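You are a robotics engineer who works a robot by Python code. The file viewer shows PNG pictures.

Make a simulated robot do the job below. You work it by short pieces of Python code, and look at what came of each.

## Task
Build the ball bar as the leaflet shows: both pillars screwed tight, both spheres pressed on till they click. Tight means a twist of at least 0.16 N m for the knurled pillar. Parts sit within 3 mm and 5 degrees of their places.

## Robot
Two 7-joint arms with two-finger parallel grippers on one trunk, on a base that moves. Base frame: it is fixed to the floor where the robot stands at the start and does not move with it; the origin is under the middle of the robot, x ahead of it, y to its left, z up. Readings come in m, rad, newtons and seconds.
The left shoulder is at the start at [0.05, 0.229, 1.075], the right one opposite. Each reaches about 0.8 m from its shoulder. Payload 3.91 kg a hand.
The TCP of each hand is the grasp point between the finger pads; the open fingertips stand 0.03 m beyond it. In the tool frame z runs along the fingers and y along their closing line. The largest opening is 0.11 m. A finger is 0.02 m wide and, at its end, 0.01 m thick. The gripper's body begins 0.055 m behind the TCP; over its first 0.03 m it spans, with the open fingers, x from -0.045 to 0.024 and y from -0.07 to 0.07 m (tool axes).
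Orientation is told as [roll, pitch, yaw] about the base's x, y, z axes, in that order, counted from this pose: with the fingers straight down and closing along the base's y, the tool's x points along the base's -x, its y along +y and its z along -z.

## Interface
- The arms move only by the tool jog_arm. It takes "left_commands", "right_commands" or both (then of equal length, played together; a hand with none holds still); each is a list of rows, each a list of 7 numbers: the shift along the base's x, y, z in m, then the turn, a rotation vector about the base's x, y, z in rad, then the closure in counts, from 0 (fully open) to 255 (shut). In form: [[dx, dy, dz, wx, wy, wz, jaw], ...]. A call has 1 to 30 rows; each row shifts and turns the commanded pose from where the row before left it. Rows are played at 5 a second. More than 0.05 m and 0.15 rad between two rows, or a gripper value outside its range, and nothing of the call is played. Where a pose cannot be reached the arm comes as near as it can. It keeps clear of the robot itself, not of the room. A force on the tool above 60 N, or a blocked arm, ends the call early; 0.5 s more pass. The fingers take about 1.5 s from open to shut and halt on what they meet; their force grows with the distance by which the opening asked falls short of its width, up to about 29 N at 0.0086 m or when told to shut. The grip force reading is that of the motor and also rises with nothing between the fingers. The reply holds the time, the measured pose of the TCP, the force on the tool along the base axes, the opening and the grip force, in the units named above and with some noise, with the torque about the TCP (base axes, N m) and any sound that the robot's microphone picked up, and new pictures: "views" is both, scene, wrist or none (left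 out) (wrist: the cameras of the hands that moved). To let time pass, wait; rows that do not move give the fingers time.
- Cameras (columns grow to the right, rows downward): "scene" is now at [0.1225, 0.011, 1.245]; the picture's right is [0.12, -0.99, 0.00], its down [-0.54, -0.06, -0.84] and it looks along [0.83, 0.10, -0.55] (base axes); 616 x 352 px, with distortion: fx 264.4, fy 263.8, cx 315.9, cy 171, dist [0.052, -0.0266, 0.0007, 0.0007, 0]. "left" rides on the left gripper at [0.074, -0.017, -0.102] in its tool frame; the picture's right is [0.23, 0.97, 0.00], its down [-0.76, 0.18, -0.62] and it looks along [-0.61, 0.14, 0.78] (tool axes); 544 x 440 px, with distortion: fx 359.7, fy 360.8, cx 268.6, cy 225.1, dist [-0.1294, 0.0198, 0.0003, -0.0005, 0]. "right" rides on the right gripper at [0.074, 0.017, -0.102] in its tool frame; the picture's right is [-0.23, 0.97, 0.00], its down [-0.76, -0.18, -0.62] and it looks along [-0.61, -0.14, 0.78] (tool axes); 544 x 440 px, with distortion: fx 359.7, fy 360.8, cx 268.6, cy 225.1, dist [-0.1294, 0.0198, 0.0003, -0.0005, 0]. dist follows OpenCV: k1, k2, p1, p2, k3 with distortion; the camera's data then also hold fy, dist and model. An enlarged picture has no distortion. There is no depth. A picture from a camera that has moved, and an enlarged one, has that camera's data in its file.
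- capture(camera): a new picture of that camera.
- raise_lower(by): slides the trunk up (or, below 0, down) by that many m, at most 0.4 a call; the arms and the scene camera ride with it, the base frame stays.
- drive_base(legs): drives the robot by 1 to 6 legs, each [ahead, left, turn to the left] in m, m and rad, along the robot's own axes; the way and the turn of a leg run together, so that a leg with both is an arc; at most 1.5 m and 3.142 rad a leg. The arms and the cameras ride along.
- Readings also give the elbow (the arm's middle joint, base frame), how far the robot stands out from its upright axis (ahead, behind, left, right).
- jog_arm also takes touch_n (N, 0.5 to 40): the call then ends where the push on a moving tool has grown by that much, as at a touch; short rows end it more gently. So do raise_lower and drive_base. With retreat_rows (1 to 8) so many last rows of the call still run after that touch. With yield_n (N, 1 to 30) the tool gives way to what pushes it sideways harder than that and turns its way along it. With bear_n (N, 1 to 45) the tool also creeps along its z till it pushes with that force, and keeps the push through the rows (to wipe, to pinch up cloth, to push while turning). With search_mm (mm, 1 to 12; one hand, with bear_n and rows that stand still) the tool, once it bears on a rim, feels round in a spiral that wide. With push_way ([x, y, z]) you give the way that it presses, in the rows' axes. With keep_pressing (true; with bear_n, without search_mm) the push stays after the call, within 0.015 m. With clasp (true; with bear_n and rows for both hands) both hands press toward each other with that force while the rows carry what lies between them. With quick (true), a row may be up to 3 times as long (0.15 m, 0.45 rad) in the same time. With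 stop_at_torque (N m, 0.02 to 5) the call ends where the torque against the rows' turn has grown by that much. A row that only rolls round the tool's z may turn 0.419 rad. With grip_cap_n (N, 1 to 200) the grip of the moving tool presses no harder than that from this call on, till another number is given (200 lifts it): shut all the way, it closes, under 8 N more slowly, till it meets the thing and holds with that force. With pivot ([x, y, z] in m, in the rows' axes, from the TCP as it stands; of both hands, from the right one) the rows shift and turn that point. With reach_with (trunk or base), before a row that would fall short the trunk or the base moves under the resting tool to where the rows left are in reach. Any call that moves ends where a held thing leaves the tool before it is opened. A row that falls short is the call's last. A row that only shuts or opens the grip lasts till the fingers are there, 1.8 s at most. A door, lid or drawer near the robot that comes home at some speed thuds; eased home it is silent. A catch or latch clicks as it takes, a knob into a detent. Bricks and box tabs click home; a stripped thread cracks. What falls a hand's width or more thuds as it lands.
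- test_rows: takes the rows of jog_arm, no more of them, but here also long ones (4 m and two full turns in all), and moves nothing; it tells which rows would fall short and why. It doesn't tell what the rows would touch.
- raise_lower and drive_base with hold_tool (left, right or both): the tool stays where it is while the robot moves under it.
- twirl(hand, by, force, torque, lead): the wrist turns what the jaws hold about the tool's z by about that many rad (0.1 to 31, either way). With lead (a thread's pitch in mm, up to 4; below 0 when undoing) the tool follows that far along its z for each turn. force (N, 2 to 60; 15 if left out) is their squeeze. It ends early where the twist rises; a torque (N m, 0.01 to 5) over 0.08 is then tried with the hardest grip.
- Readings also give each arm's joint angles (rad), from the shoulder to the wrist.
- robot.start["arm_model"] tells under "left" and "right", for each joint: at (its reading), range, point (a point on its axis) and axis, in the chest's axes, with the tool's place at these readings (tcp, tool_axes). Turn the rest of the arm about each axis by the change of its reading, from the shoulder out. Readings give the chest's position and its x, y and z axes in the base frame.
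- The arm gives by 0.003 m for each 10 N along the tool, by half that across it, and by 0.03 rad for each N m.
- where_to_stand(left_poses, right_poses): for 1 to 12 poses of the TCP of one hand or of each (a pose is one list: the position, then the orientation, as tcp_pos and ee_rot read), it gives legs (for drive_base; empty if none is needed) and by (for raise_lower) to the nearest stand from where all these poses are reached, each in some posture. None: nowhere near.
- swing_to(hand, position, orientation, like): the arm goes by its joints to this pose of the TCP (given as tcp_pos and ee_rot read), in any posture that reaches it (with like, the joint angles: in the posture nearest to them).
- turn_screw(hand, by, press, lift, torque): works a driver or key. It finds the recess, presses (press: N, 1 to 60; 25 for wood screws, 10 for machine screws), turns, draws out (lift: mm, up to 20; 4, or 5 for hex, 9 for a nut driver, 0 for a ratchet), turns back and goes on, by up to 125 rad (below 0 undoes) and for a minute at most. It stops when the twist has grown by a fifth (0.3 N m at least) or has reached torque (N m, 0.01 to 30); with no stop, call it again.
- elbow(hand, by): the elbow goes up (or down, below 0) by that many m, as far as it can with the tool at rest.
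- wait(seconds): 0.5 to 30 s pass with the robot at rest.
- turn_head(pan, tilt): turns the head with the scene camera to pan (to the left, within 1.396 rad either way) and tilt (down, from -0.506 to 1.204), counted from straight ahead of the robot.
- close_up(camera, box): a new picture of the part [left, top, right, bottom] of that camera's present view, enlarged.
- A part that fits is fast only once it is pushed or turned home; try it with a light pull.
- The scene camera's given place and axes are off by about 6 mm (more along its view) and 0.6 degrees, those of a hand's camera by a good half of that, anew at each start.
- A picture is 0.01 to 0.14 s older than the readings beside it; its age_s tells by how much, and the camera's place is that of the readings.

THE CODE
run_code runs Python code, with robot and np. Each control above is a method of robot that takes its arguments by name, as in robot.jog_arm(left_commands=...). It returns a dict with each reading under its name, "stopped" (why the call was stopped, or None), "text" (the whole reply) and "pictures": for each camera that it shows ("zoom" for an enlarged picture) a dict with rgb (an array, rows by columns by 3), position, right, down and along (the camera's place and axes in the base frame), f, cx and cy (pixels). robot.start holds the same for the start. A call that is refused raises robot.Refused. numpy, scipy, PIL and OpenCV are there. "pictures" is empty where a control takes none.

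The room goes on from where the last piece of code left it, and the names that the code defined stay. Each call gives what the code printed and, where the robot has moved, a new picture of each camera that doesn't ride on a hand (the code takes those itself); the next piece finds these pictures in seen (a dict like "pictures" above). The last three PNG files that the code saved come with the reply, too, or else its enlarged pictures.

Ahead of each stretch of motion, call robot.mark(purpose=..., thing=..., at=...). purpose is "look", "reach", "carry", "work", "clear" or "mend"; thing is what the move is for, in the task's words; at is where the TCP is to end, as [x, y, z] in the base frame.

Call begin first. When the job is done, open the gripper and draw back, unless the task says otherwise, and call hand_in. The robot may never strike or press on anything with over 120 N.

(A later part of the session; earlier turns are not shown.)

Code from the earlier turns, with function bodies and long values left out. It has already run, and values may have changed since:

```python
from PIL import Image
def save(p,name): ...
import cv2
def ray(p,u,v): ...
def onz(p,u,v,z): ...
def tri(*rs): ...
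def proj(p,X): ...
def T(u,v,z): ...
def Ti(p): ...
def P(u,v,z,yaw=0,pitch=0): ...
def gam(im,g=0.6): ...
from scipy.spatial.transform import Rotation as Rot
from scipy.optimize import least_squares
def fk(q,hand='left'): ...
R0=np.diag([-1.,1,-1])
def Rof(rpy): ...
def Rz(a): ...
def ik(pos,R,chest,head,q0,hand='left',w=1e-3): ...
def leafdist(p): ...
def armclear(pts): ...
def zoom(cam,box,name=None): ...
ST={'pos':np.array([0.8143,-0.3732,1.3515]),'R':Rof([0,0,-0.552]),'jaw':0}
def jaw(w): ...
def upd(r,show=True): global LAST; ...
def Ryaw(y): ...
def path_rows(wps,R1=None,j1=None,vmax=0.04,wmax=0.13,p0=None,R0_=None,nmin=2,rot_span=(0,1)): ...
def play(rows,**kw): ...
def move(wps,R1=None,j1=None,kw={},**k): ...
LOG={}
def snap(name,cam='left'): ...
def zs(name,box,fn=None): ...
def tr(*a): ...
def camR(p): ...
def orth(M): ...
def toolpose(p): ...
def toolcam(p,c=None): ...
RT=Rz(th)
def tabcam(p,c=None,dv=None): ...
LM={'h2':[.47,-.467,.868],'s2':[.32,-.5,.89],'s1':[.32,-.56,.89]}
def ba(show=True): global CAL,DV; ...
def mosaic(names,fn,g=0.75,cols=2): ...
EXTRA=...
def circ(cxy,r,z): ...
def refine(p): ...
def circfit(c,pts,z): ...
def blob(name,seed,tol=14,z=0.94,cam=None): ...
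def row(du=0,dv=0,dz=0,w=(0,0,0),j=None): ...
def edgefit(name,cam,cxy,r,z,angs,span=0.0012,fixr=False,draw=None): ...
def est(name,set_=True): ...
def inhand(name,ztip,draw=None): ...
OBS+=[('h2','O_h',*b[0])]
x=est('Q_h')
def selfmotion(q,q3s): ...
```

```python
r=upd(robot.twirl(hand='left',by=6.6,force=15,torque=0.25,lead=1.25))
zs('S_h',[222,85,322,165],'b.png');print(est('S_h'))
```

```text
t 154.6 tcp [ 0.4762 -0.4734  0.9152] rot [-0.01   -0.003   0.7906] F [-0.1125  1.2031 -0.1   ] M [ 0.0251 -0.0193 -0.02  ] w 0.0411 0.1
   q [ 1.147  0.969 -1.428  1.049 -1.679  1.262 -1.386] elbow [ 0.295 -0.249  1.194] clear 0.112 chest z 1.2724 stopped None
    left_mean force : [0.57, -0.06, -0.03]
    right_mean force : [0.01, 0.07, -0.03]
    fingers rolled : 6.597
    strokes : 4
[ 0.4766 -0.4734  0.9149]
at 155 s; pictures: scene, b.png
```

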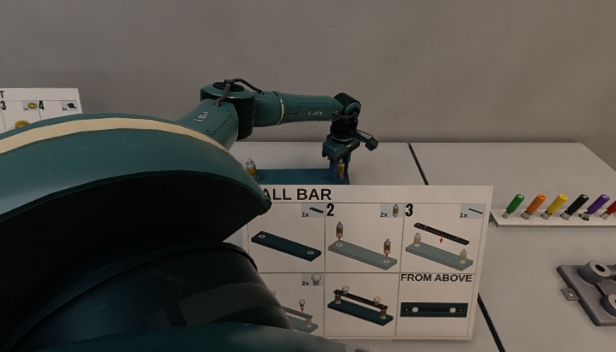

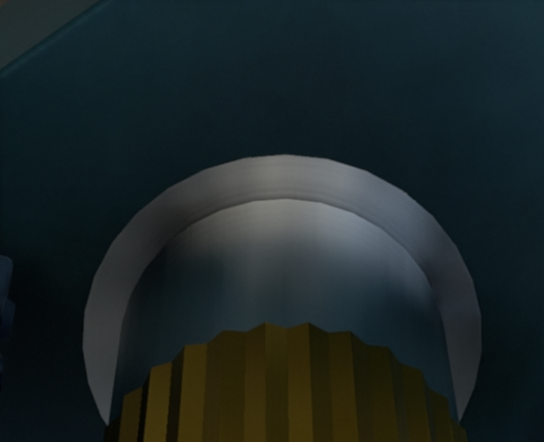

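```python
r=upd(robot.elbow(hand='left',by=0.075))
r=upd(robot.twirl(hand='left',by=9,force=15,torque=0.25,lead=1.25))
zs('T_h',[222,85,322,165],'b.png');print(est('T_h'));save(snap('T'),'a.png')
ZS2=zoom('scene',[285,135,395,197],'c.png')
```

```text
t 156.3 tcp [ 0.4757 -0.4721  0.9163] rot [-0.011  -0.003   0.7906] F [ 0.3162 -0.0037  0.8   ] M [-0.0091  0.0349  0.    ] w 0.0411 0.1
   q [ 1.614  0.873 -2.346  1.049 -1.121  0.953 -1.44 ] elbow [ 0.306 -0.284  1.27 ] clear 0.164 chest z 1.2742 stopped None
t 183.3 tcp [ 0.4762 -0.474   0.914 ] rot [0.     0.012  2.5926] F [ 0.0945 -0.0327 -0.4   ] M [ 0.0124 -0.0254  0.    ] w 0.0407 0.0
   q [ 1.398  0.953 -1.904  1.047 -1.417  1.1    0.415] elbow [ 0.303 -0.264  1.235] clear 0.139 chest z 1.2742 stopped the twist at the wrist rose to the torque asked for
    left_mean force : [0.47, 0.07, 0.0]
    right_mean force : [0.23, 0.02, -0.33]
    fingers rolled : 5.498
    strokes : 5
[ 0.4769 -0.4742  0.9142]
at 183 s; pictures: scene, b.png, a.png, c.png
```

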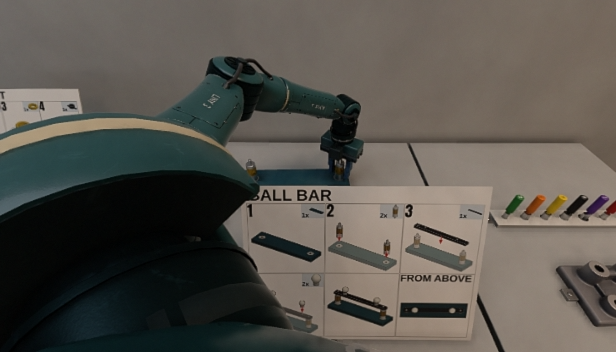

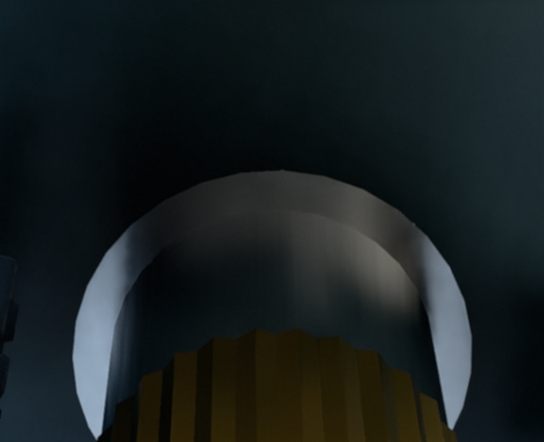

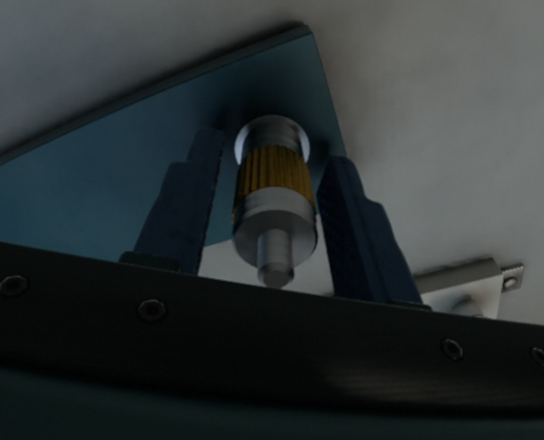

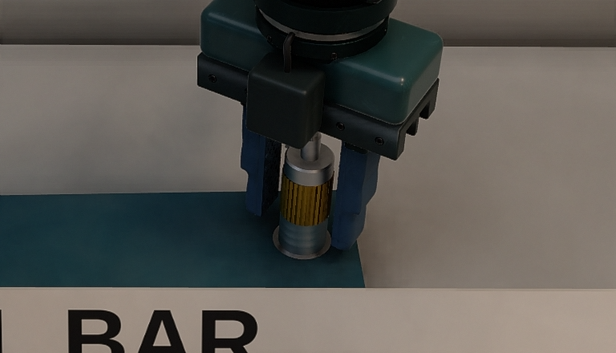

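```python
zs('T_p',[200,150,350,290])
print(tri(ray(tabcam(LOG['F_b1']),240.5,228.5),ray(tabcam(LOG['J_b']),117.5,102.5)))
for z in [0.860,0.862]:
    c1=tabcam(LOG['F_b1']);c2=tabcam(LOG['F_b2']);c3=tabcam(LOG['J_b'])
    print(z,'holes',onz(c1,240.5,228.5,z),onz(c3,117.5,102.5,z),onz(c2,907-544,265,z))
    print(' corners',onz(c1,115,134,z),onz(c1,131,283,z),onz(c2,1037-544,218,z),onz(c2,949-544,327,z))
print('bottom',onz(c1,147,87,0.85),onz(c2,997-544,172,0.85))
print(circfit(c3,[(72,80),(80,60),(100,56),(135,72),(160,105),(163,130),(143,148),(110,135),(83,108)],0.862))
for z in [0.870,0.872]:
    print(z,blob('J_b',(294,375),40,z),blob('F_b2',(689-544,267),40,z))
Image.fromarray(gam(LOG['A_bar']['rgb'])).save('a.png')
```

```text
(array([ 0.5478, -0.1303,  0.8628]), [np.float64(0.00021797194909969358), np.float64(0.00021797194909958732)])
0.86 holes [ 0.5486 -0.1278  0.86  ] [ 0.5479 -0.1285  0.86  ] [ 0.2856 -0.1427  0.86  ]
 corners [ 0.564  -0.1391  0.86  ] [ 0.5629 -0.1153  0.86  ] [ 0.2722 -0.156   0.86  ] [ 0.2706 -0.1321  0.86  ]
0.862 holes [ 0.548  -0.1294  0.862 ] [ 0.5479 -0.13    0.862 ] [ 0.2877 -0.1441  0.862 ]
 corners [ 0.5633 -0.1406  0.862 ] [ 0.5622 -0.117   0.862 ] [ 0.2744 -0.1573  0.862 ] [ 0.2728 -0.1336  0.862 ]
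bottom [ 0.5633 -0.1402  0.85  ] [ 0.2737 -0.1566  0.85  ]
(array([ 0.5478, -0.1302]), np.float64(0.005715886675596556), np.float64(0.00020716720359604258))
0.87 (array([294.6637, 375.5598]), array([ 0.5075, -0.1322]), np.float64(0.0058), np.float64(4.7e-05)) (array([144.4664, 264.0288]), array([ 0.328 , -0.1425]), np.float64(0.00662), np.float64(0.000498))
0.872 (array([294.6637, 375.5598]), array([ 0.508 , -0.1337]), np.float64(0.00572), np.float64(4.6e-05)) (array([144.4664, 264.0288]), array([ 0.3298, -0.144 ]), np.float64(0.00655), np.float64(0.000492))
at 183 s; pictures: a.png
```

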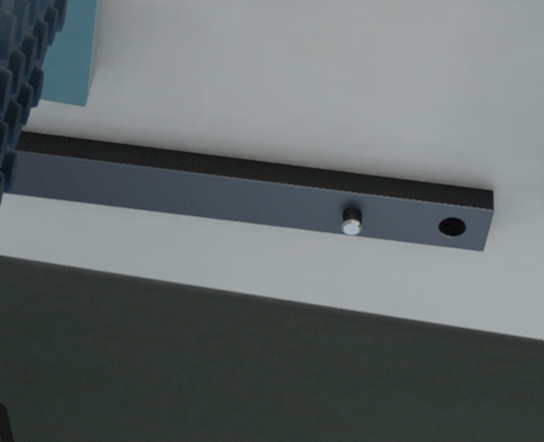

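```python
BC=np.array([0.418,-0.1371]);BA=0.055
Rb=Ryaw(np.pi+BA)
robot.mark(purpose='reach',thing='bar',at=list(T(*BC,0.8825)))
rows=path_rows([T(0.4767,-0.474,1.03),T(0.425,-0.19,1.035),T(*BC,0.985)],Rb,jaw(0.042),vmax=0.035,rot_span=(0.15,1))
tt=robot.test_rows(left_commands=rows)['text'];print(len(rows),tt)
if tt.startswith('every'):
    r=play(rows)
    save(snap('U'),'a.png');print(est('U'))
    c=tabcam(LOG['U']);u,v=proj(c,[0.308,-0.143,0.865])[0];print(u,v);zs('U_b',[u-50,v-40,u+50,v+40]);mosaic(['U_b'],'b.png',0.55,1)
    zs('U_e',[170,0,400,190])
```

```text
14 every row is in reach
t 186.9 tcp [ 0.4183 -0.136   0.9843] rot [ 0.002   0.     -3.0874] F [-0.4471 -0.3743  0.4   ] M [-0.0065 -0.0189 -0.02  ] w 0.0429 0.1
   q [ 1.714  1.969 -1.963  1.604 -1.635  1.311  0.593] elbow [ 0.158 -0.005  1.252] clear 0.239 chest z 1.2753 stopped None
    left joints allow a turn about the tool's z of : [3.491, -2.443]
[ 0.4182 -0.1359  0.9849]
239.5424785042117 229.20740216541654
at 187 s; pictures: scene, a.png, b.png
```

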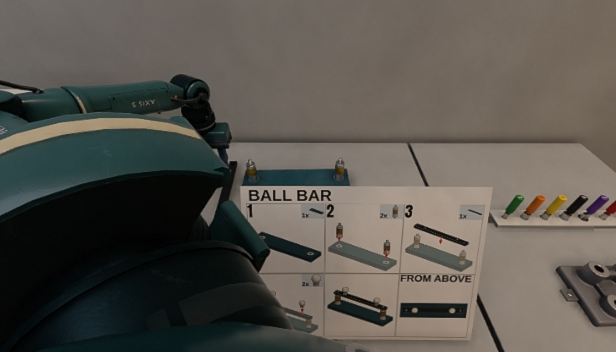

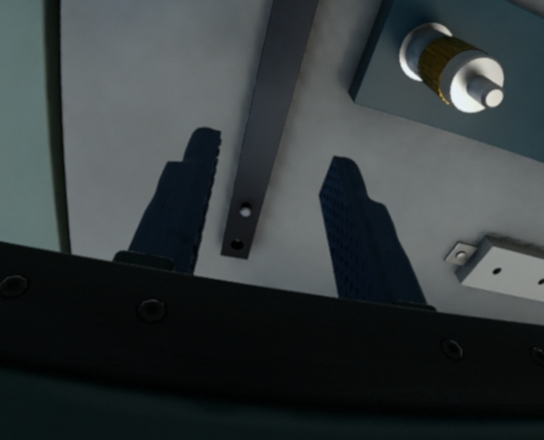

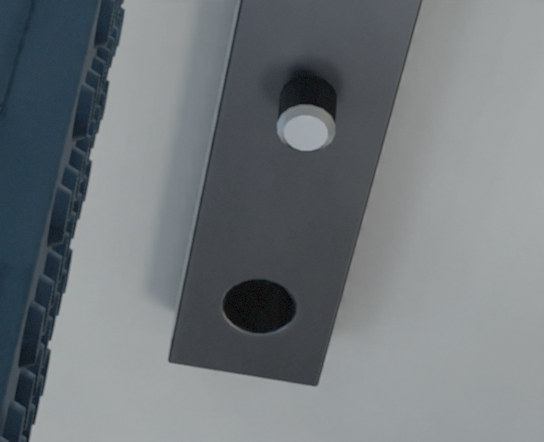

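```python
zs('U_p',[395,15,515,120],'a.png')
s=proj(tabcam(LOG['U_p']),[*LM['h1'][:2],0.9475])[0];b=blob('U_p',s,30,0.9475);print(s,b)
e=edgefit('U_p',tabcam(LOG['U_p']),LM['h1'][:2],0.016,LM['h1'][2],np.radians(np.arange(0,160,4)));print(e)
OBS+=[('t1','U_p',*b[0]),('h1','U_p',*e[3]),('bN','U_b',259,306.5),('bN','F_b2',363,265),('bN','A_bar',452.3,226.7),('bF','F_b1',240.5,228.5),('bF','J_b',117.5,102.5),
      ('sN','U_b',306,132.5),('sN','F_b2',145,267.5),('sN','A_bar',351.3,228.7),('sF','J_b',294.7,375.6),('c1','U_b',169,361),('c1','F_b2',405,327),('c2','U_b',318,385),('c2','F_b2',493,218)]
LM.update(t1=[.475,-.2135,.9475],bN=[.288,-.144,.862],bF=[.548,-.13,.862],sN=[.328,-.142,.87],sF=[.508,-.132,.87],c1=[.273,-.133,.862],c2=[.274,-.157,.862])
EXTRA.append(lambda lm,c:np.r_[(lm['t1'][:2]-lm['h1'][:2])/0.0002,(np.linalg.norm(lm['bN']-lm['bF'])-0.26)/0.0002,(np.linalg.norm(lm['sN']-lm['sF'])-0.18)/0.0002,(lm['sN'][2]-lm['sF'][2])/0.0002,[(lm[k][2]-lm['bN'][2])/0.0002 for k in('bF','c1','c2')],(np.linalg.norm(lm['h1']-lm['h2'])-0.26)/0.0002])
ba();print(est('U'))
BC=(LM['bN']+LM['bF']+LM['sN']+LM['sF'])[:2]/4;d=LM['bF']-LM['bN']+LM['sF']-LM['sN'];BA=np.arctan2(d[1],d[0]);print(BC,BA)
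print(edgefit('U_b',tabcam(LOG['U_b']),LM['bN'][:2],0.0056,LM['bN'][2],np.radians(np.arange(0,360,6)),span=0.001))
```

```text
[445.8372 292.747 ] (array([252.2877, 316.6131]), array([ 0.4667, -0.1953]), np.float64(0.04427), np.float64(0.00632))
(array([ 0.4746, -0.2127]), np.float64(0.03026), 0.219, array([169.    , 144.1886]))
cal [-0.0052 -0.0011  0.0045 -0.003  -0.0037 -0.0017] sd [0.0003 0.0002 0.0011 0.0011 0.0013 0.0011] g [-0.0003  0.0009 -0.0004]
res [-0.2 -0.1 -0.4  0.4  0.3 -0.1 -0.  -0.6 -0.   0.4 -0.6 -0.4 -0.   0.1  0.6 -0.4  0.4  0.5 -0.2  0.5  0.1  0.3 -0.6 -0.1 -0.2  0.1 -0.  -0.5 -0.3
  0.1  0.1  0.9  0.3 -0.2 -0.2 -1.1  0.   0.5  0.2 -0.3 -0.1  0.2  0.3 -0.2 -0.1  0.1  0.4 -0.5 -0.1  0.   0.3  0.   0.2  0.3  0.2  0.   0.1 -0.1
 -0.1 -0.1 -0.   0.   0.2  0.1  0.7 -1.   0.   1.1 -0.6 -0.2  0.3 -0.9 -0.8  0.2 -0.2 -0.1  0.1  0.3 -0.5  1.2 -0.3 -0.9 -0.7  0.2 -0.1 -0.3  0.2
 -0.1  0.1  0.4  0.3 -0.6  0.4  0.6]
bF [ 0.5477 -0.1303  0.8625] [0.0003 0.0004 0.0012]
bN [ 0.2881 -0.1453  0.8625] [0.0003 0.0003 0.0012]
c1 [ 0.273  -0.1345  0.8624] [0.0004 0.0003 0.0012]
c2 [ 0.2746 -0.1581  0.8624] [0.0004 0.0003 0.0012]
h1 [ 0.4744 -0.2136  0.8719] [0.0003 0.0003 0.0011]
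h2 [ 0.4769 -0.4737  0.8719] [0.0003 0.0003 0.0011]
hc [ 0.3494 -0.3563  0.8662] [0.0002 0.001  0.0022]
hh [ 0.3251 -0.3811  0.8662] [0.0004 0.0006 0.0022]
p1 [ 0.3249 -0.3811  0.941 ] [0.0002 0.0005 0.0013]
p1s [ 0.3249 -0.3812  0.9257] [0.0003 0.0006 0.0015]
p2 [ 0.3251 -0.441   0.941 ] [0.0003 0.0003 0.0013]
s1 [ 0.3255 -0.5608  0.8906] [0.0004 0.0003 0.0019]
s2 [ 0.3252 -0.501   0.8906] [0.0004 0.0004 0.0019]
sF [ 0.5077 -0.1327  0.8706] [0.0004 0.0005 0.0012]
sN [ 0.328  -0.1431  0.8706] [0.0004 0.0003 0.0012]
t1 [ 0.4627 -0.2135  0.9184] [0.0003 0.0003 0.0012]
tab [ 0.3358 -0.335   0.855 ] [0.0003 0.0022 0.0045]
dv [[-0.1, -0.1, -0.0, -0.2, 0.1, 0.2], [-0.2, -0.0, 0.0, -0.0, 0.1, -0.0], [-0.2, 0.3, -0.1, -0.0, -0.0, 0.1], [-0.5, 0.3, 0.1, -0.3, 0.6, -0.1], [0.2, 0.4, -0.1, 0.1, -0.0, -0.0], [0.5, -0.3, -0.2, -0.0, -0.1, -0.0], [0.1, 0.1, 0.1, 0.0, -0.0, -0.0], [0.1, -0.2, 0.7, -0.0, 0.2, -0.3], [0.2, 0.4, -0.3, 0.5, -0.2, -1.1], [-0.6, -1.0, -0.1, -0.4, 0.2, 0.8], [0.7, -0.3, 0.1, -0.1, -0.2, -0.0], [-0.1, 0.1, -0.1, -0.0, 0.0, 0.1]]
[ 0.4183 -0.1361  0.9856]
[ 0.4179 -0.1378] 0.0578042510502085
(array([ 0.2882, -0.1453]), np.float64(0.01097), 0.05, array([258.8192, 306.0405]))
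at 187 s; pictures: a.png
```

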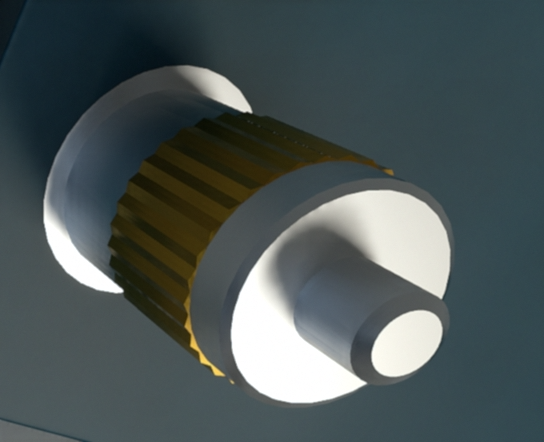

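```python
OBS=[o for o in OBS if o[1]!='U_p']
EXTRA[-1]=lambda lm,c:np.r_[(np.linalg.norm(lm['bN']-lm['bF'])-0.26)/0.0002,(np.linalg.norm(lm['sN']-lm['sF'])-0.18)/0.0002,(lm['sN'][2]-lm['sF'][2])/0.0002,[(lm[k][2]-lm['bN'][2])/0.0002 for k in('bF','c1','c2')],(np.linalg.norm(lm['h1']-lm['h2'])-0.26)/0.0005]
ba();print(est('U'))
b=blob('U_p',(407,343),30,0.9472);print(b)
e=edgefit('U_p',tabcam(LOG['U_p']),b[1],0.016,LM['h1'][2],np.radians(np.arange(-30,160,4)),span=0.002,draw='a.png');print(e)
print('h1 after tightening 1',edgefit('J_h',tabcam(LOG['J_h']),LM['h1'][:2],0.016,0.8725,np.radians(np.arange(-90,90,4))+2.585+np.pi,span=0.002))
print('h2 after tightening 2',edgefit('T_h',tabcam(LOG['T_h']),LM['h2'][:2],0.016,0.872,np.radians(np.arange(-90,90,4))+2.59+np.pi,span=0.002))
ZS4=zoom('scene',[235,135,360,205],'c.png')
c=tabcam(LOG['T']);print([onz(c,*uv,0.872) for uv in [(0,166),(312,33)]])
c=tabcam(LOG['O']);print([onz(c,*uv,0.872) for uv in [(362,2),(339,150)]])
c=tabcam(LOG['U']);print([onz(c,*uv,0.872) for uv in [(355,104),(543,163)]])
```

```text
cal [-0.0054 -0.001   0.0048 -0.0029 -0.0037 -0.0013] sd [0.0003 0.0002 0.0011 0.0011 0.0013 0.0011] g [-0.0003  0.0008 -0.0005]
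res [-0.3 -0.1 -0.4  0.5  0.5 -0.2  0.2 -0.7  0.2  0.5 -0.6 -0.6 -0.1  0.   0.6 -0.4  0.5  0.2 -0.1  0.5  0.1  0.2 -0.5 -0.2 -0.2  0.1 -0.1 -0.4 -0.3
 -0.   0.2  0.8  0.3 -0.1 -0.3 -1.   0.1  0.4  0.  -0.2 -0.   0.1  0.  -0.  -0.   0.   0.  -0.2 -0.1  0.   0.2  0.1  0.1 -0.   0.2  0.1  0.1 -0.
 -0.1 -0.2 -0.   0.   0.2  0.2 -0.4 -0.2  0.1 -0.7 -0.7  0.2  0.1 -0.1  0.   0.2 -0.4  0.8 -0.3 -0.6 -0.3  0.2 -0.1 -0.2  0.2 -0.1  0.1  0.4  0.4
 -0.4  0.3  0.7]
bF [ 0.5478 -0.1301  0.8621] [0.0003 0.0005 0.0012]
bN [ 0.2881 -0.1448  0.8621] [0.0004 0.0004 0.0012]
c1 [ 0.273  -0.1341  0.862 ] [0.0004 0.0004 0.0012]
c2 [ 0.2745 -0.1577  0.862 ] [0.0004 0.0004 0.0012]
h1 [ 0.4745 -0.2138  0.8724] [0.0003 0.0003 0.0012]
h2 [ 0.4768 -0.4738  0.8723] [0.0003 0.0003 0.0012]
hc [ 0.3495 -0.356   0.8658] [0.0002 0.001  0.0022]
hh [ 0.3251 -0.3809  0.8658] [0.0004 0.0006 0.0022]
p1 [ 0.3249 -0.3809  0.9407] [0.0002 0.0005 0.0013]
p1s [ 0.3249 -0.3809  0.9254] [0.0003 0.0006 0.0015]
p2 [ 0.3251 -0.4409  0.9407] [0.0002 0.0003 0.0013]
s1 [ 0.3255 -0.5608  0.8909] [0.0004 0.0003 0.0019]
s2 [ 0.3253 -0.5009  0.8909] [0.0004 0.0005 0.0019]
sF [ 0.5076 -0.1324  0.8701] [0.0004 0.0005 0.0012]
sN [ 0.328  -0.1426  0.8701] [0.0004 0.0004 0.0012]
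tab [ 0.3359 -0.3347  0.8547] [0.0003 0.0022 0.0045]
dv [[-0.0, 0.0, 0.0, 0.1, 0.0, 0.2], [-0.2, 0.0, 0.0, 0.0, 0.1, 0.0], [-0.1, 0.3, 0.0, -0.0, -0.0, 0.1], [-0.4, 0.2, 0.4, 0.0, 0.2, -0.2], [0.3, 0.1, -0.0, 0.0, -0.1, -0.0], [0.5, -0.3, -0.2, -0.1, -0.1, -0.0], [0.1, 0.1, 0.0, 0.0, -0.0, -0.0], [-0.3, 0.2, 0.0, 0.1, -0.0, 0.0], [0.2, 0.4, -0.2, 0.5, -0.2, -0.9], [-0.6, -0.9, -0.2, -0.3, 0.4, 0.3], [0.6, -0.5, 0.2, -0.2, -0.2, -0.0], [0.0, 0.1, -0.1, 0.0, 0.0, 0.0]]
[ 0.4179 -0.1357  0.985 ]
(array([406.0168, 343.6031]), array([ 0.4684, -0.2129]), np.float64(0.00678), np.float64(3.2e-05))
(array([ 0.4683, -0.2127]), np.float64(0.03202), 0.018, array([149.0014, 184.4697]))
h1 after tightening 1 (array([ 0.4743, -0.214 ]), np.float64(0.03213), 0.017, array([274.7999, 354.6864]))
h2 after tightening 2 (array([ 0.477 , -0.4742]), np.float64(0.03196), 0.018, array([272.0043, 364.6875]))
[array([ 0.5129, -0.3514,  0.872 ]), array([ 0.5178, -0.5025,  0.872 ])]
[array([ 0.5142, -0.4184,  0.872 ]), array([ 0.518 , -0.4955,  0.872 ])]
[array([ 0.4274, -0.1855,  0.872 ]), array([ 0.4326, -0.3338,  0.872 ])]
at 187 s; pictures: a.png, c.png
```

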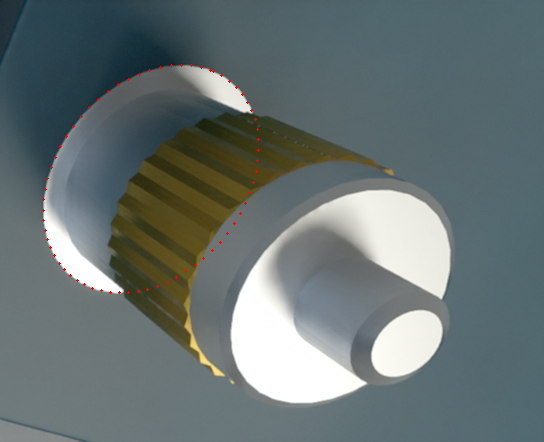

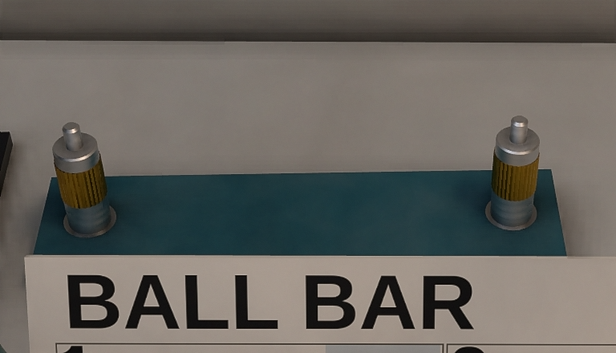

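```python
T1=np.array([0.46835,-0.2128]);T2=np.array([0.4768,-0.4735])
BC=(LM['bN']+LM['bF']+LM['sN']+LM['sF'])[:2]/4;d=LM['bF']-LM['bN']+LM['sF']-LM['sN'];BA=np.arctan2(d[1],d[0]);print(BC,BA);Rb=Ryaw(np.pi+BA)
est('U')
r=move([T(*BC,0.8845)],Rb,jaw(0.038),vmax=0.02)
save(snap('V'),'a.png');print(est('V'));zs('V_a',[200,0,380,145]);zs('V_b',[180,160,340,290]);mosaic(['V_a','V_b'],'b.png',0.55)
```

```text
[ 0.4178 -0.1375] 0.05659101807049846
t 188.8 tcp [ 0.4188 -0.138   0.8843] rot [ 0.002  -0.002  -3.0794] F [-0.1853  0.3817 -0.1   ] M [-0.0065 -0.0189  0.02  ] w 0.0397 0.0
   q [ 1.576  1.765 -2.267  1.436 -1.461  0.887  0.583] elbow [ 0.206 -0.039  1.264] clear 0.22 chest z 1.2754 stopped None
    left joints allow a turn about the tool's z of : [3.491, -2.443]
[ 0.4187 -0.1382  0.8845]
at 189 s; pictures: scene, a.png, b.png
```

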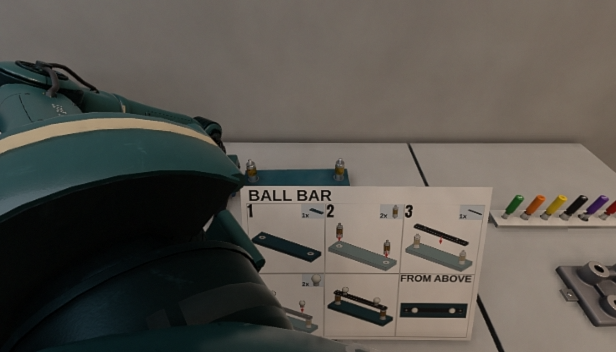

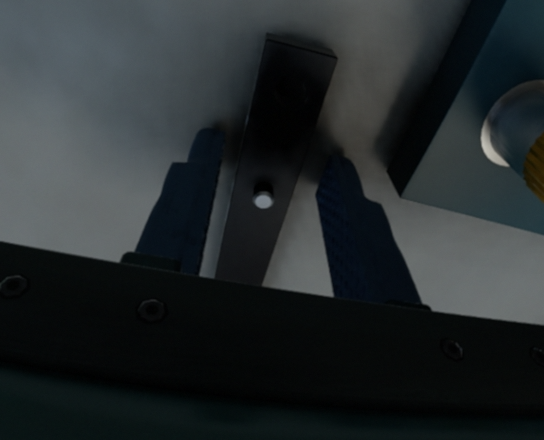

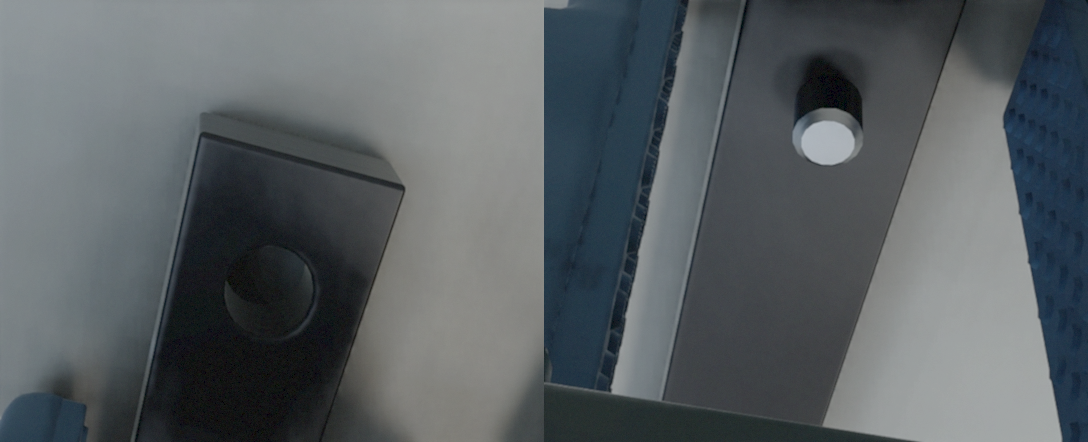

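```python
print(LAST['text'])
b=blob('V_b',(827-544,142),40,0.870);print('stud',b)
c=tabcam(LOG['V_a']);print('hole',onz(c,270,293,0.862),'corners',onz(c,201,134,0.862),onz(c,405,187,0.862))
c2=tabcam(LOG['V_b']);print('edges',onz(c2,664-544,400,0.862),onz(c2,824-544,424,0.862))
c=tabcam(LOG['V']);print('plate corner',onz(c,401,196,0.872))
ZS5=zoom('scene',[190,120,370,222],'c.png')
```

```text
time_s: 188.8
left_tcp_pos: [0.8289, 0.1761, 0.8843]
left_ee_rot: [0.002, -0.002, -2.746]
left_ft_force: [-0.3, 0.3, -0.1]
left_torque: [0.0, -0.02, 0.02]
left_gripper_width: 0.0397
left_gripper_force: 0.0
left_joint angles: [1.576, 1.765, -2.267, 1.436, -1.461, 0.887, 0.583]
left_elbow: [0.5956, 0.2001, 1.2641]
right_tcp_pos: [0.325, -0.8221, 1.3042]
right_ee_rot: [0.001, 0.0, -0.553]
right_ft_force: [0.2, 0.3, 0.5]
right_torque: [-0.01, 0.03, -0.01]
right_gripper_width: 0.1101
right_gripper_force: 0.0
right_joint angles: [2.485, -0.209, 1.808, 1.751, 0.691, 1.449, 1.772]
right_elbow: [0.4176, -0.5367, 1.5191]
left joints allow a turn about the tool's z of: [3.491, -2.443]
trunk travel left (down, up): [-0.495, 0.008]
robot x, y, heading: [0.3104, -0.2537, -0.551]
stands out: [0.358, 0.295, 0.733, 0.545]
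chest position: [0.3067, -0.2528, 1.2754]
chest axes: [[0.8508, -0.5255, 0.0001], [0.5255, 0.8508, 0.0], [-0.0001, 0.0, 1.0]]
head pan, tilt: [0.885, 0.749]
stud (array([283.2557, 142.5194]), array([ 0.4102, -0.1369]), np.float64(0.00588), np.float64(4.4e-05))
hole [ 0.4502 -0.1348  0.862 ] corners [ 0.4641 -0.1221  0.862 ] [ 0.4656 -0.1454  0.862 ]
edges [ 0.3543 -0.1286  0.862 ] [ 0.356  -0.1521  0.862 ]
plate corner [ 0.4292 -0.1851  0.872 ]
at 189 s; pictures: c.png
```

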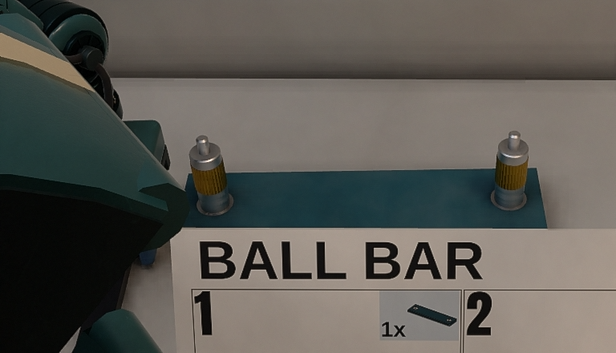

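```python
BA=0.0585;BC=b[1]-0.09*np.array([np.cos(BA),np.sin(BA)]);Rb=Ryaw(np.pi+BA);print(BC)
robot.mark(purpose='reach',thing='bar',at=list(T(*BC,0.8825)))
est('V')
rows=path_rows([T(0.40,-0.138,0.897),T(0.335,-0.1415,0.897),T(*BC,0.8845)],Rb,jaw(0.038),vmax=0.02)
r=play(rows)
save(snap('W'),'a.png');print(est('W'));zs('W_a',[200,0,380,145]);zs('W_b',[180,160,340,290]);mosaic(['W_a','W_b'],'b.png',0.55)
```

```text
[ 0.3203 -0.1422]
t 190.7 tcp [ 0.3191 -0.1423  0.8859] rot [-0.001   0.     -3.0864] F [ 0.5997 -0.1018 -0.5   ] M [-0.0062  0.0127  0.    ] w 0.0397 0.1
   q [ 1.415  1.974 -2.187  1.84  -1.742  0.824  0.855] elbow [0.151 0.001 1.282] clear 0.173 chest z 1.2762 stopped None
    left joints allow a turn about the tool's z of : [3.84, -2.094]
[ 0.3196 -0.1424  0.8858]
at 191 s; pictures: scene, a.png, b.png
```

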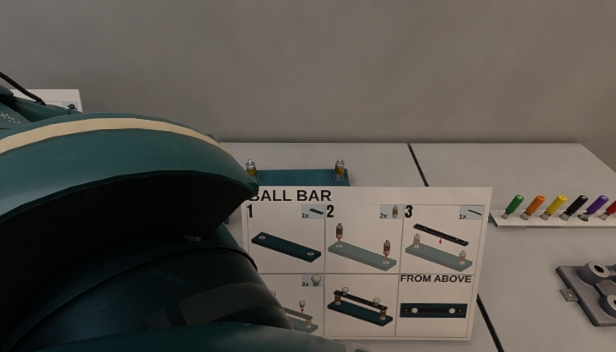

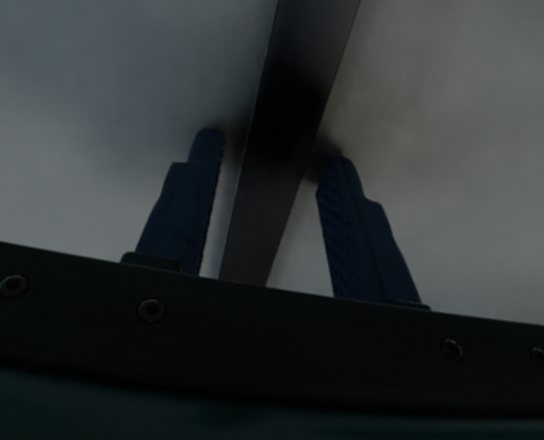

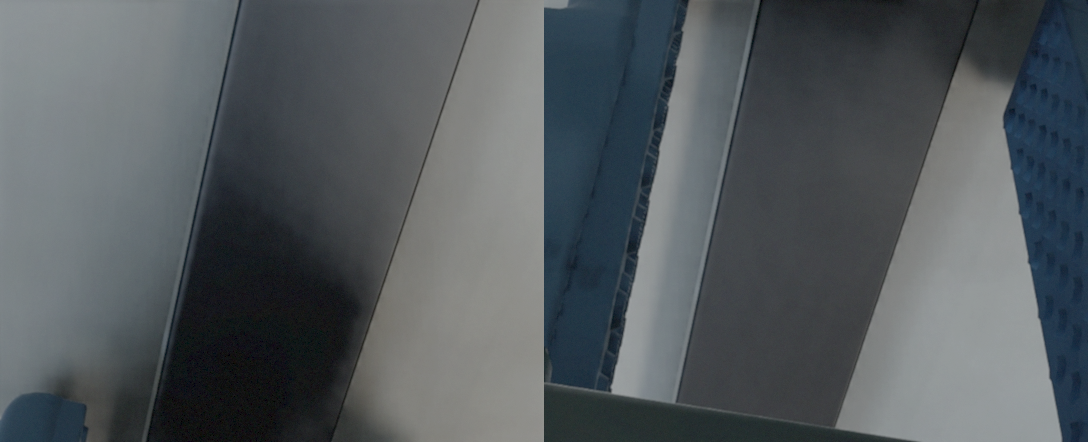

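```python
ca,cb=toolcam(LOG['W_a']),toolcam(LOG['W_b']);z=0.8858-0.862
print([onz(ca,241,1,z),onz(ca,478,1,z),onz(cb,679-544,402,z),onz(cb,837-544,426,z)])
r=play([row(0.0005,0,-0.002,j=jaw(0.033)),row(0,0,-0.0015,j=jaw(0.030))],touch_n=4)
r=play([row(j=255),row(j=255)])
snap('X');XG=est('X');RG=ST['R'].copy();print(XG)
if 0.019<r['left_gripper_width']<0.027:
    robot.mark(purpose='carry',thing='bar',at=list(T(*(T1+T2)/2,0.965)))
    r=play([row(dz=0.006),row(dz=0.014),row(dz=0.025),row(dz=0.03),row(dz=0.025),row(dz=0.012),row(),row(),row()])
    save(snap('Y'),'a.png');print(est('Y'));zs('Y_a',[200,0,380,145]);zs('Y_b',[180,160,340,290]);mosaic(['Y_a','Y_b'],'b.png',0.55)
```

```text
[array([ 0.059 , -0.0121,  0.0238]), array([0.0646, 0.0114, 0.0238]), array([-0.0645, -0.0115,  0.0238]), array([-0.0643,  0.0121,  0.0238])]
t 191.5 tcp [ 0.3199 -0.1427  0.8818] rot [-0.001   0.     -3.0864] F [-0.8177  0.389   0.5   ] M [0.016  0.0156 0.01  ] w 0.0305 0.0
   q [ 1.414  1.965 -2.199  1.831 -1.742  0.812  0.857] elbow [0.157 0.002 1.278] clear 0.174 chest z 1.2761 stopped None
    left joints allow a turn about the tool's z of : [3.84, -2.094]
t 192.2 tcp [ 0.3199 -0.1427  0.8817] rot [-0.002  -0.001  -3.0854] F [ 0.0291 -0.2217 -0.1   ] M [-0.0004 -0.0316  0.03  ] w 0.0233 29.4
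   q [ 1.415  1.965 -2.199  1.831 -1.742  0.812  0.857] elbow [0.157 0.002 1.278] clear 0.174 chest z 1.2761 stopped None
    left_mean force : [-0.19, 0.08, 0.21]
    right_mean force : [-0.25, -0.04, -0.18]
    left joints allow a turn about the tool's z of : [3.84, -2.094]
[ 0.3199 -0.1424  0.8813]
t 194.1 tcp [ 0.32   -0.1424  0.9939] rot [-0.001   0.     -3.0884] F [ 0.0945 -0.0327 -1.3   ] M [-0.0065 -0.0189  0.01  ] w 0.0232 29.1
   q [ 1.372  2.185 -1.798  2.018 -1.639  1.171  0.777] elbow [0.104 0.021 1.303] clear 0.19 chest z 1.2758 stopped None
    left_mean force : [-0.33, 0.09, -1.09]
    right_mean force : [0.09, -0.24, 0.26]
    left joints allow a turn about the tool's z of : [3.665, -2.269]
[ 0.3198 -0.1423  0.9935]
at 194 s; pictures: scene, a.png, b.png
```

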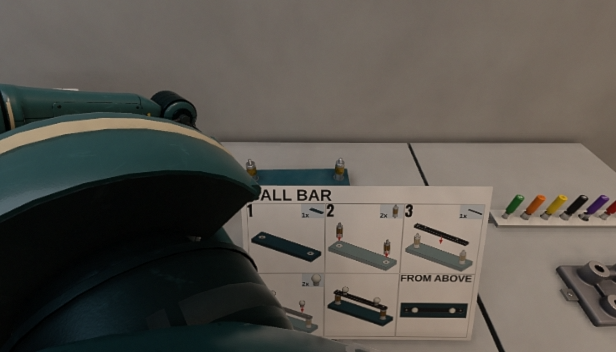

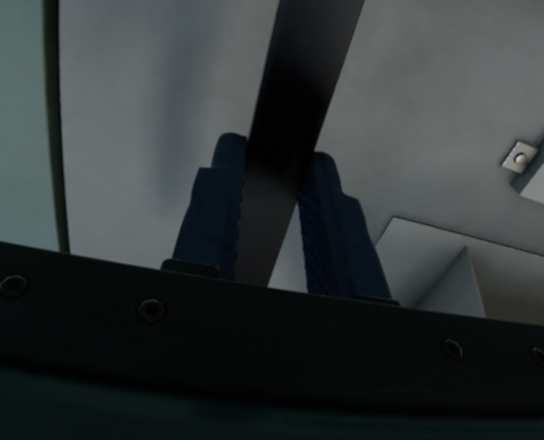

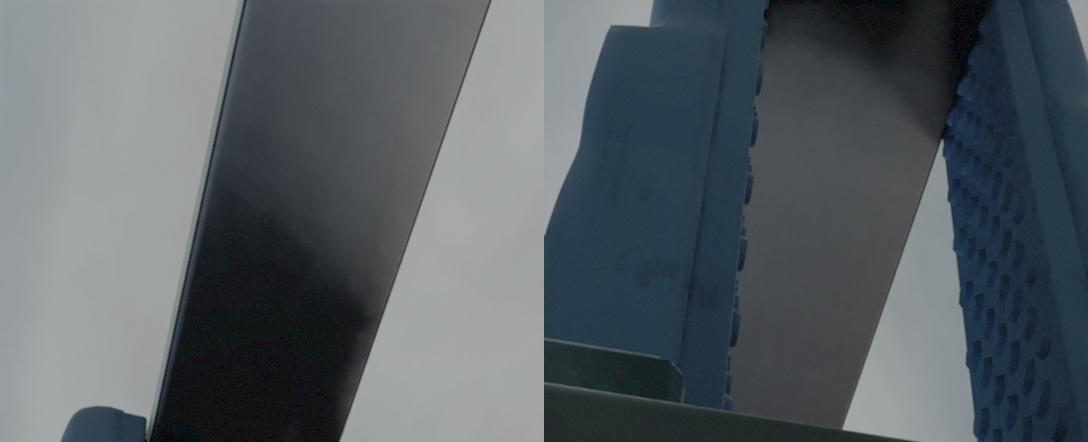

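```python
ca,cb=toolcam(LOG['Y_a']),toolcam(LOG['Y_b']);z=XG[2]-0.862
E=np.array([onz(ca,490,1,z),onz(ca,341,440,z),onz(cb,943-544,140,z),onz(cb,843-544,427,z)]);print(E,onz(ca,246,1,z),onz(ca,152,440,z))
sl=np.polyfit(E[:,0],E[:,1],1);print(sl)
d=T1-T2;YP=np.arctan2(d[1],d[0]);Rp=Ryaw(YP+sl[0]);PC=(T1+T2)/2;print(YP,PC)
boff=np.array([0.0004,0,0])
rows=path_rows([T(0.37,-0.17,1.03),T(0.46,-0.32,1.03),T(*PC,0.99)-Rp@boff],Rp,vmax=0.03,rot_span=(0,0.88))
tt=robot.test_rows(left_commands=rows)['text'];print(len(rows),tt)
if tt.startswith('every'):
    r=play(rows)
    save(snap('Z'),'a.png');print(est('Z'))
    def ss(name,box):
        LOG[name]=zoom('scene',box);LOG[name]['hand']=est('Z',False);return LOG[name]
    ss('SZ',[236,133,354,200]);Image.fromarray(gam(LOG['SZ']['rgb'],0.6)).resize((1232,706),Image.LANCZOS).save('b.png')
```

```text
[[ 0.065   0.0114  0.0193]
 [ 0.017   0.0117  0.0193]
 [-0.008   0.0119  0.0193]
 [-0.0594  0.0118  0.0193]] [ 0.0595 -0.0119  0.0193] [ 0.0115 -0.0117  0.0193]
[-0.0035  0.0117]
1.6031977181070012 [ 0.4726 -0.3431]
15 every row is in reach
t 197.5 tcp [ 0.4725 -0.3418  0.9904] rot [-0.011   0.002   1.6016] F [-0.0364 -0.4107 -0.2   ] M [-0.0065 -0.0189  0.    ] w 0.0232 28.7
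   q [ 1.306  1.405 -1.566  1.412 -1.58   1.304 -0.644] elbow [ 0.273 -0.13   1.258] clear 0.182 chest z 1.274 stopped None
    left joints allow a turn about the tool's z of : [2.269, -3.665]
[ 0.4726 -0.3421  0.9897]
at 197 s; pictures: scene, a.png, b.png
```

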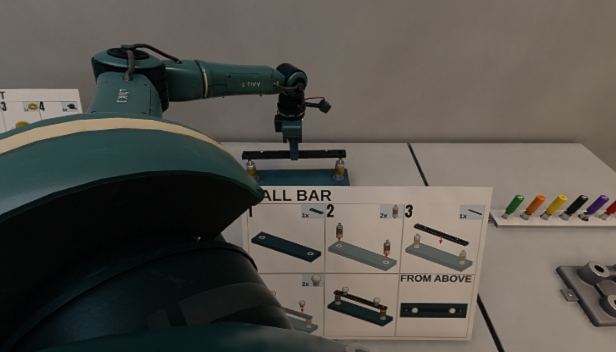

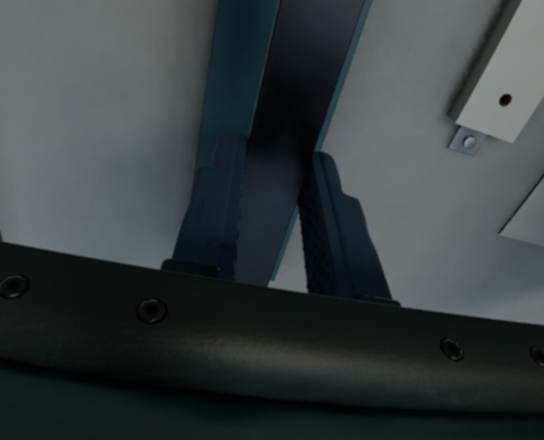

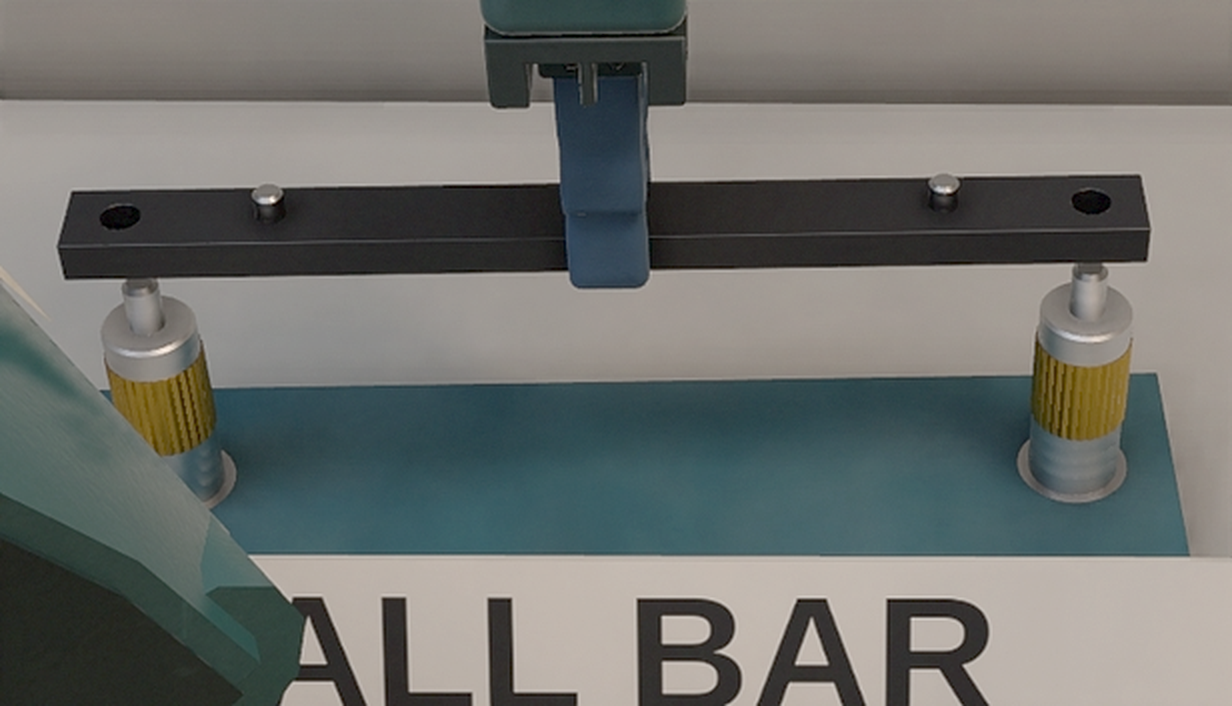

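```python
p=LOG['SZ'];x=est('Z');Rt=RT.T@ST['R']
def s2(u,v): return (u-0.5)/2,(v-0.5)/2
hL=x+Rt@[-0.13+0.0004,0.0003,0.0193];hR=x+Rt@[0.13+0.0004,-0.0006,0.0193];print('kin holes',hL,hR,'pins',T1,T2)
print('scene holes',Ti(onz(p,*s2(119.5,215.5),hL[2])),Ti(onz(p,*s2(1091,201),hR[2])))
print('scene pins',Ti(onz(p,*s2(139.5,284),0.9473)),Ti(onz(p,*s2(1090.5,269),0.9473)))
print('scene shoulders',Ti(onz(p,*s2(149,323),0.9323)),Ti(onz(p,*s2(1087,308),0.9323)),'ring',Ti(onz(p,*s2(1072,465),0.8723)))
zs('Z_a',[180,0,400,178]);zs('Z_b',[220,190,340,290]);zs('Z_c',[430,70,540,160]);mosaic(['Z_a','Z_b','Z_c'],'b.png',0.55)
```

```text
kin holes [ 0.4683 -0.2126  0.9701] [ 0.4775 -0.4725  0.9707] pins [ 0.4683 -0.2128] [ 0.4768 -0.4735]
scene holes [ 0.4574 -0.209   0.9701] [ 0.4625 -0.4644  0.9707]
scene pins [ 0.4565 -0.2105  0.9473] [ 0.4624 -0.4658  0.9473]
scene shoulders [ 0.4577 -0.2103  0.9323] [ 0.4636 -0.4658  0.9323] ring [ 0.4637 -0.4652  0.8723]
at 197 s; pictures: b.png
```

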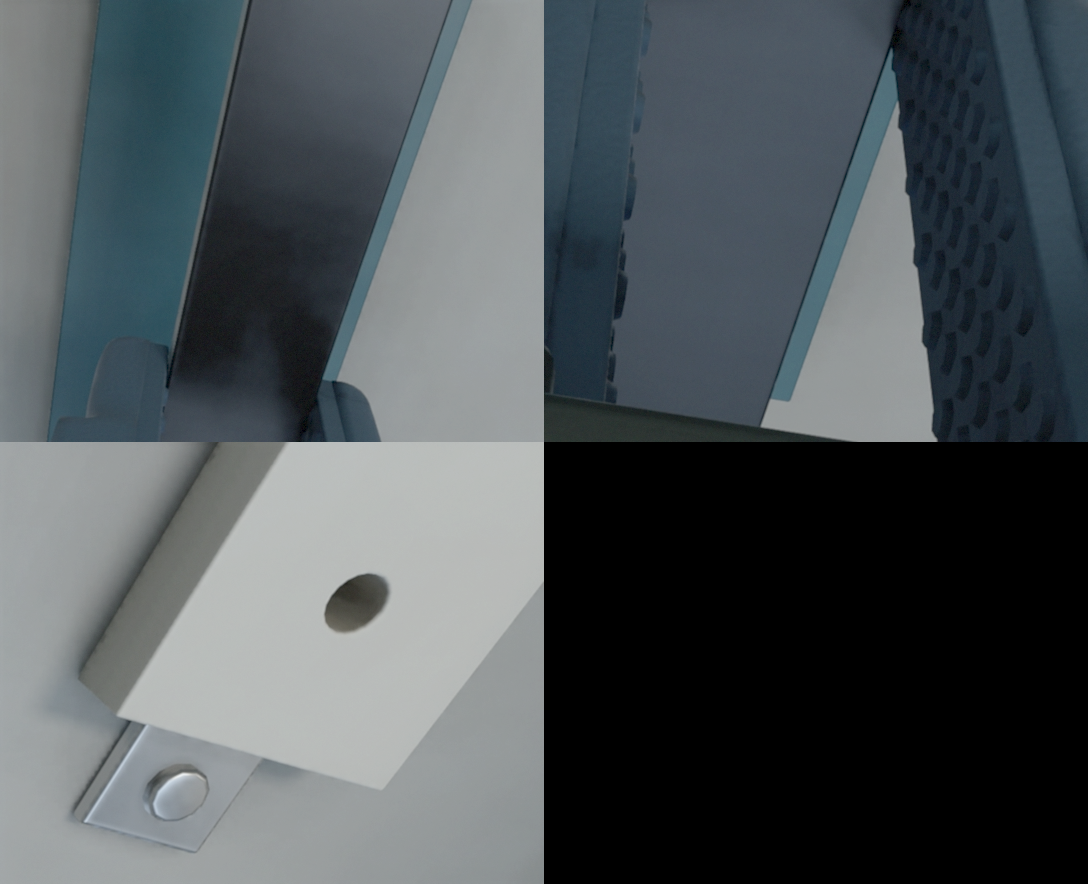

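```python
ca,cb=tabcam(LOG['Z_a']),tabcam(LOG['Z_b'])
far=np.array([onz(ca,98,1,0.8721),onz(ca,49,440,0.8721)]);near=np.array([onz(ca,471,1,0.8721),onz(ca,334,378,0.8721),onz(cb,790-544,402,0.8721)])
print(far,near);pf=np.polyfit(far[:,1],far[:,0],1);pn=np.polyfit(near[:,1],near[:,0],1);print(pf,pn)
w=np.polyval(pf,-0.35)-np.polyval(pn,-0.35);print(w,[np.polyval(pn,v)+w/2 for v in (-0.213,-0.343,-0.473)])
ca,cb=toolcam(LOG['Z_a']),toolcam(LOG['Z_b']);print(onz(ca,453,1,0.0193),onz(ca,249,1,0.0193),onz(cb,760-544,427,0.0193))
print(onz(tabcam(LOG['Z_c']),357,603-442,0.8658),LM['hh'])
print(Rot.from_matrix(RT.T@ST['R']@R0).as_euler('xyz'),Rot.from_matrix(RT.T@RG@R0).as_euler('xyz'))
```

```text
[[ 0.5144 -0.3859  0.8721]
 [ 0.5097 -0.2715  0.8721]] [[ 0.4354 -0.4072  0.8721]
 [ 0.433  -0.314   0.8721]
 [ 0.4278 -0.1852  0.8721]]
[-0.0411  0.4985] [-0.0348  0.4216]
0.07916981848385651 [np.float64(0.46857620730674815), np.float64(0.4730939262239276), np.float64(0.47761164514110704)]
[0.0653 0.0116 0.0193] [ 0.0598 -0.0121  0.0193] [-0.0599  0.0118  0.0193]
[ 0.3259 -0.381   0.8658] [ 0.3251 -0.3809  0.8658]
[-0.0096  0.0022  1.6026] [-0.0009  0.0004 -3.0864]
at 197 s; pictures: none, as the robot has not moved
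```

```python
r=play([row(0.0002,-0.0012,-0.003,w=(0.008,-0.002,0)),row(dz=-0.004)]+[row(dz=-0.002)]*11,touch_n=3)
snap('AA');print(est('AA'))
ss('SA',[236,133,354,200]);Image.fromarray(gam(LOG['SA']['rgb'],0.6)).resize((1232,706),Image.LANCZOS).save('b.png')
```

```text
t 200.7 tcp [ 0.4725 -0.3436  0.9636] rot [-0.008  -0.003   1.6026] F [ 0.3199  0.3125 -0.8   ] M [-0.1832  0.0211 -0.06  ] w 0.0232 29.0
   q [ 1.255  1.375 -1.581  1.377 -1.578  1.241 -0.648] elbow [ 0.275 -0.136  1.251] clear 0.176 chest z 1.274 stopped stopped in row 13 (left hand): the force on the tool changed by as much as was asked; the commanded pose now lies on the row's line, as far along as the tool got
    left joints allow a turn about the tool's z of : [2.269, -3.665]
    stopped in row 13 (left hand) : the force on the tool changed by as much as was asked; the commanded pose now lies on the row's line, as far along as the tool got
[ 0.472  -0.3441  0.9632]
at 201 s; pictures: scene, b.png
```

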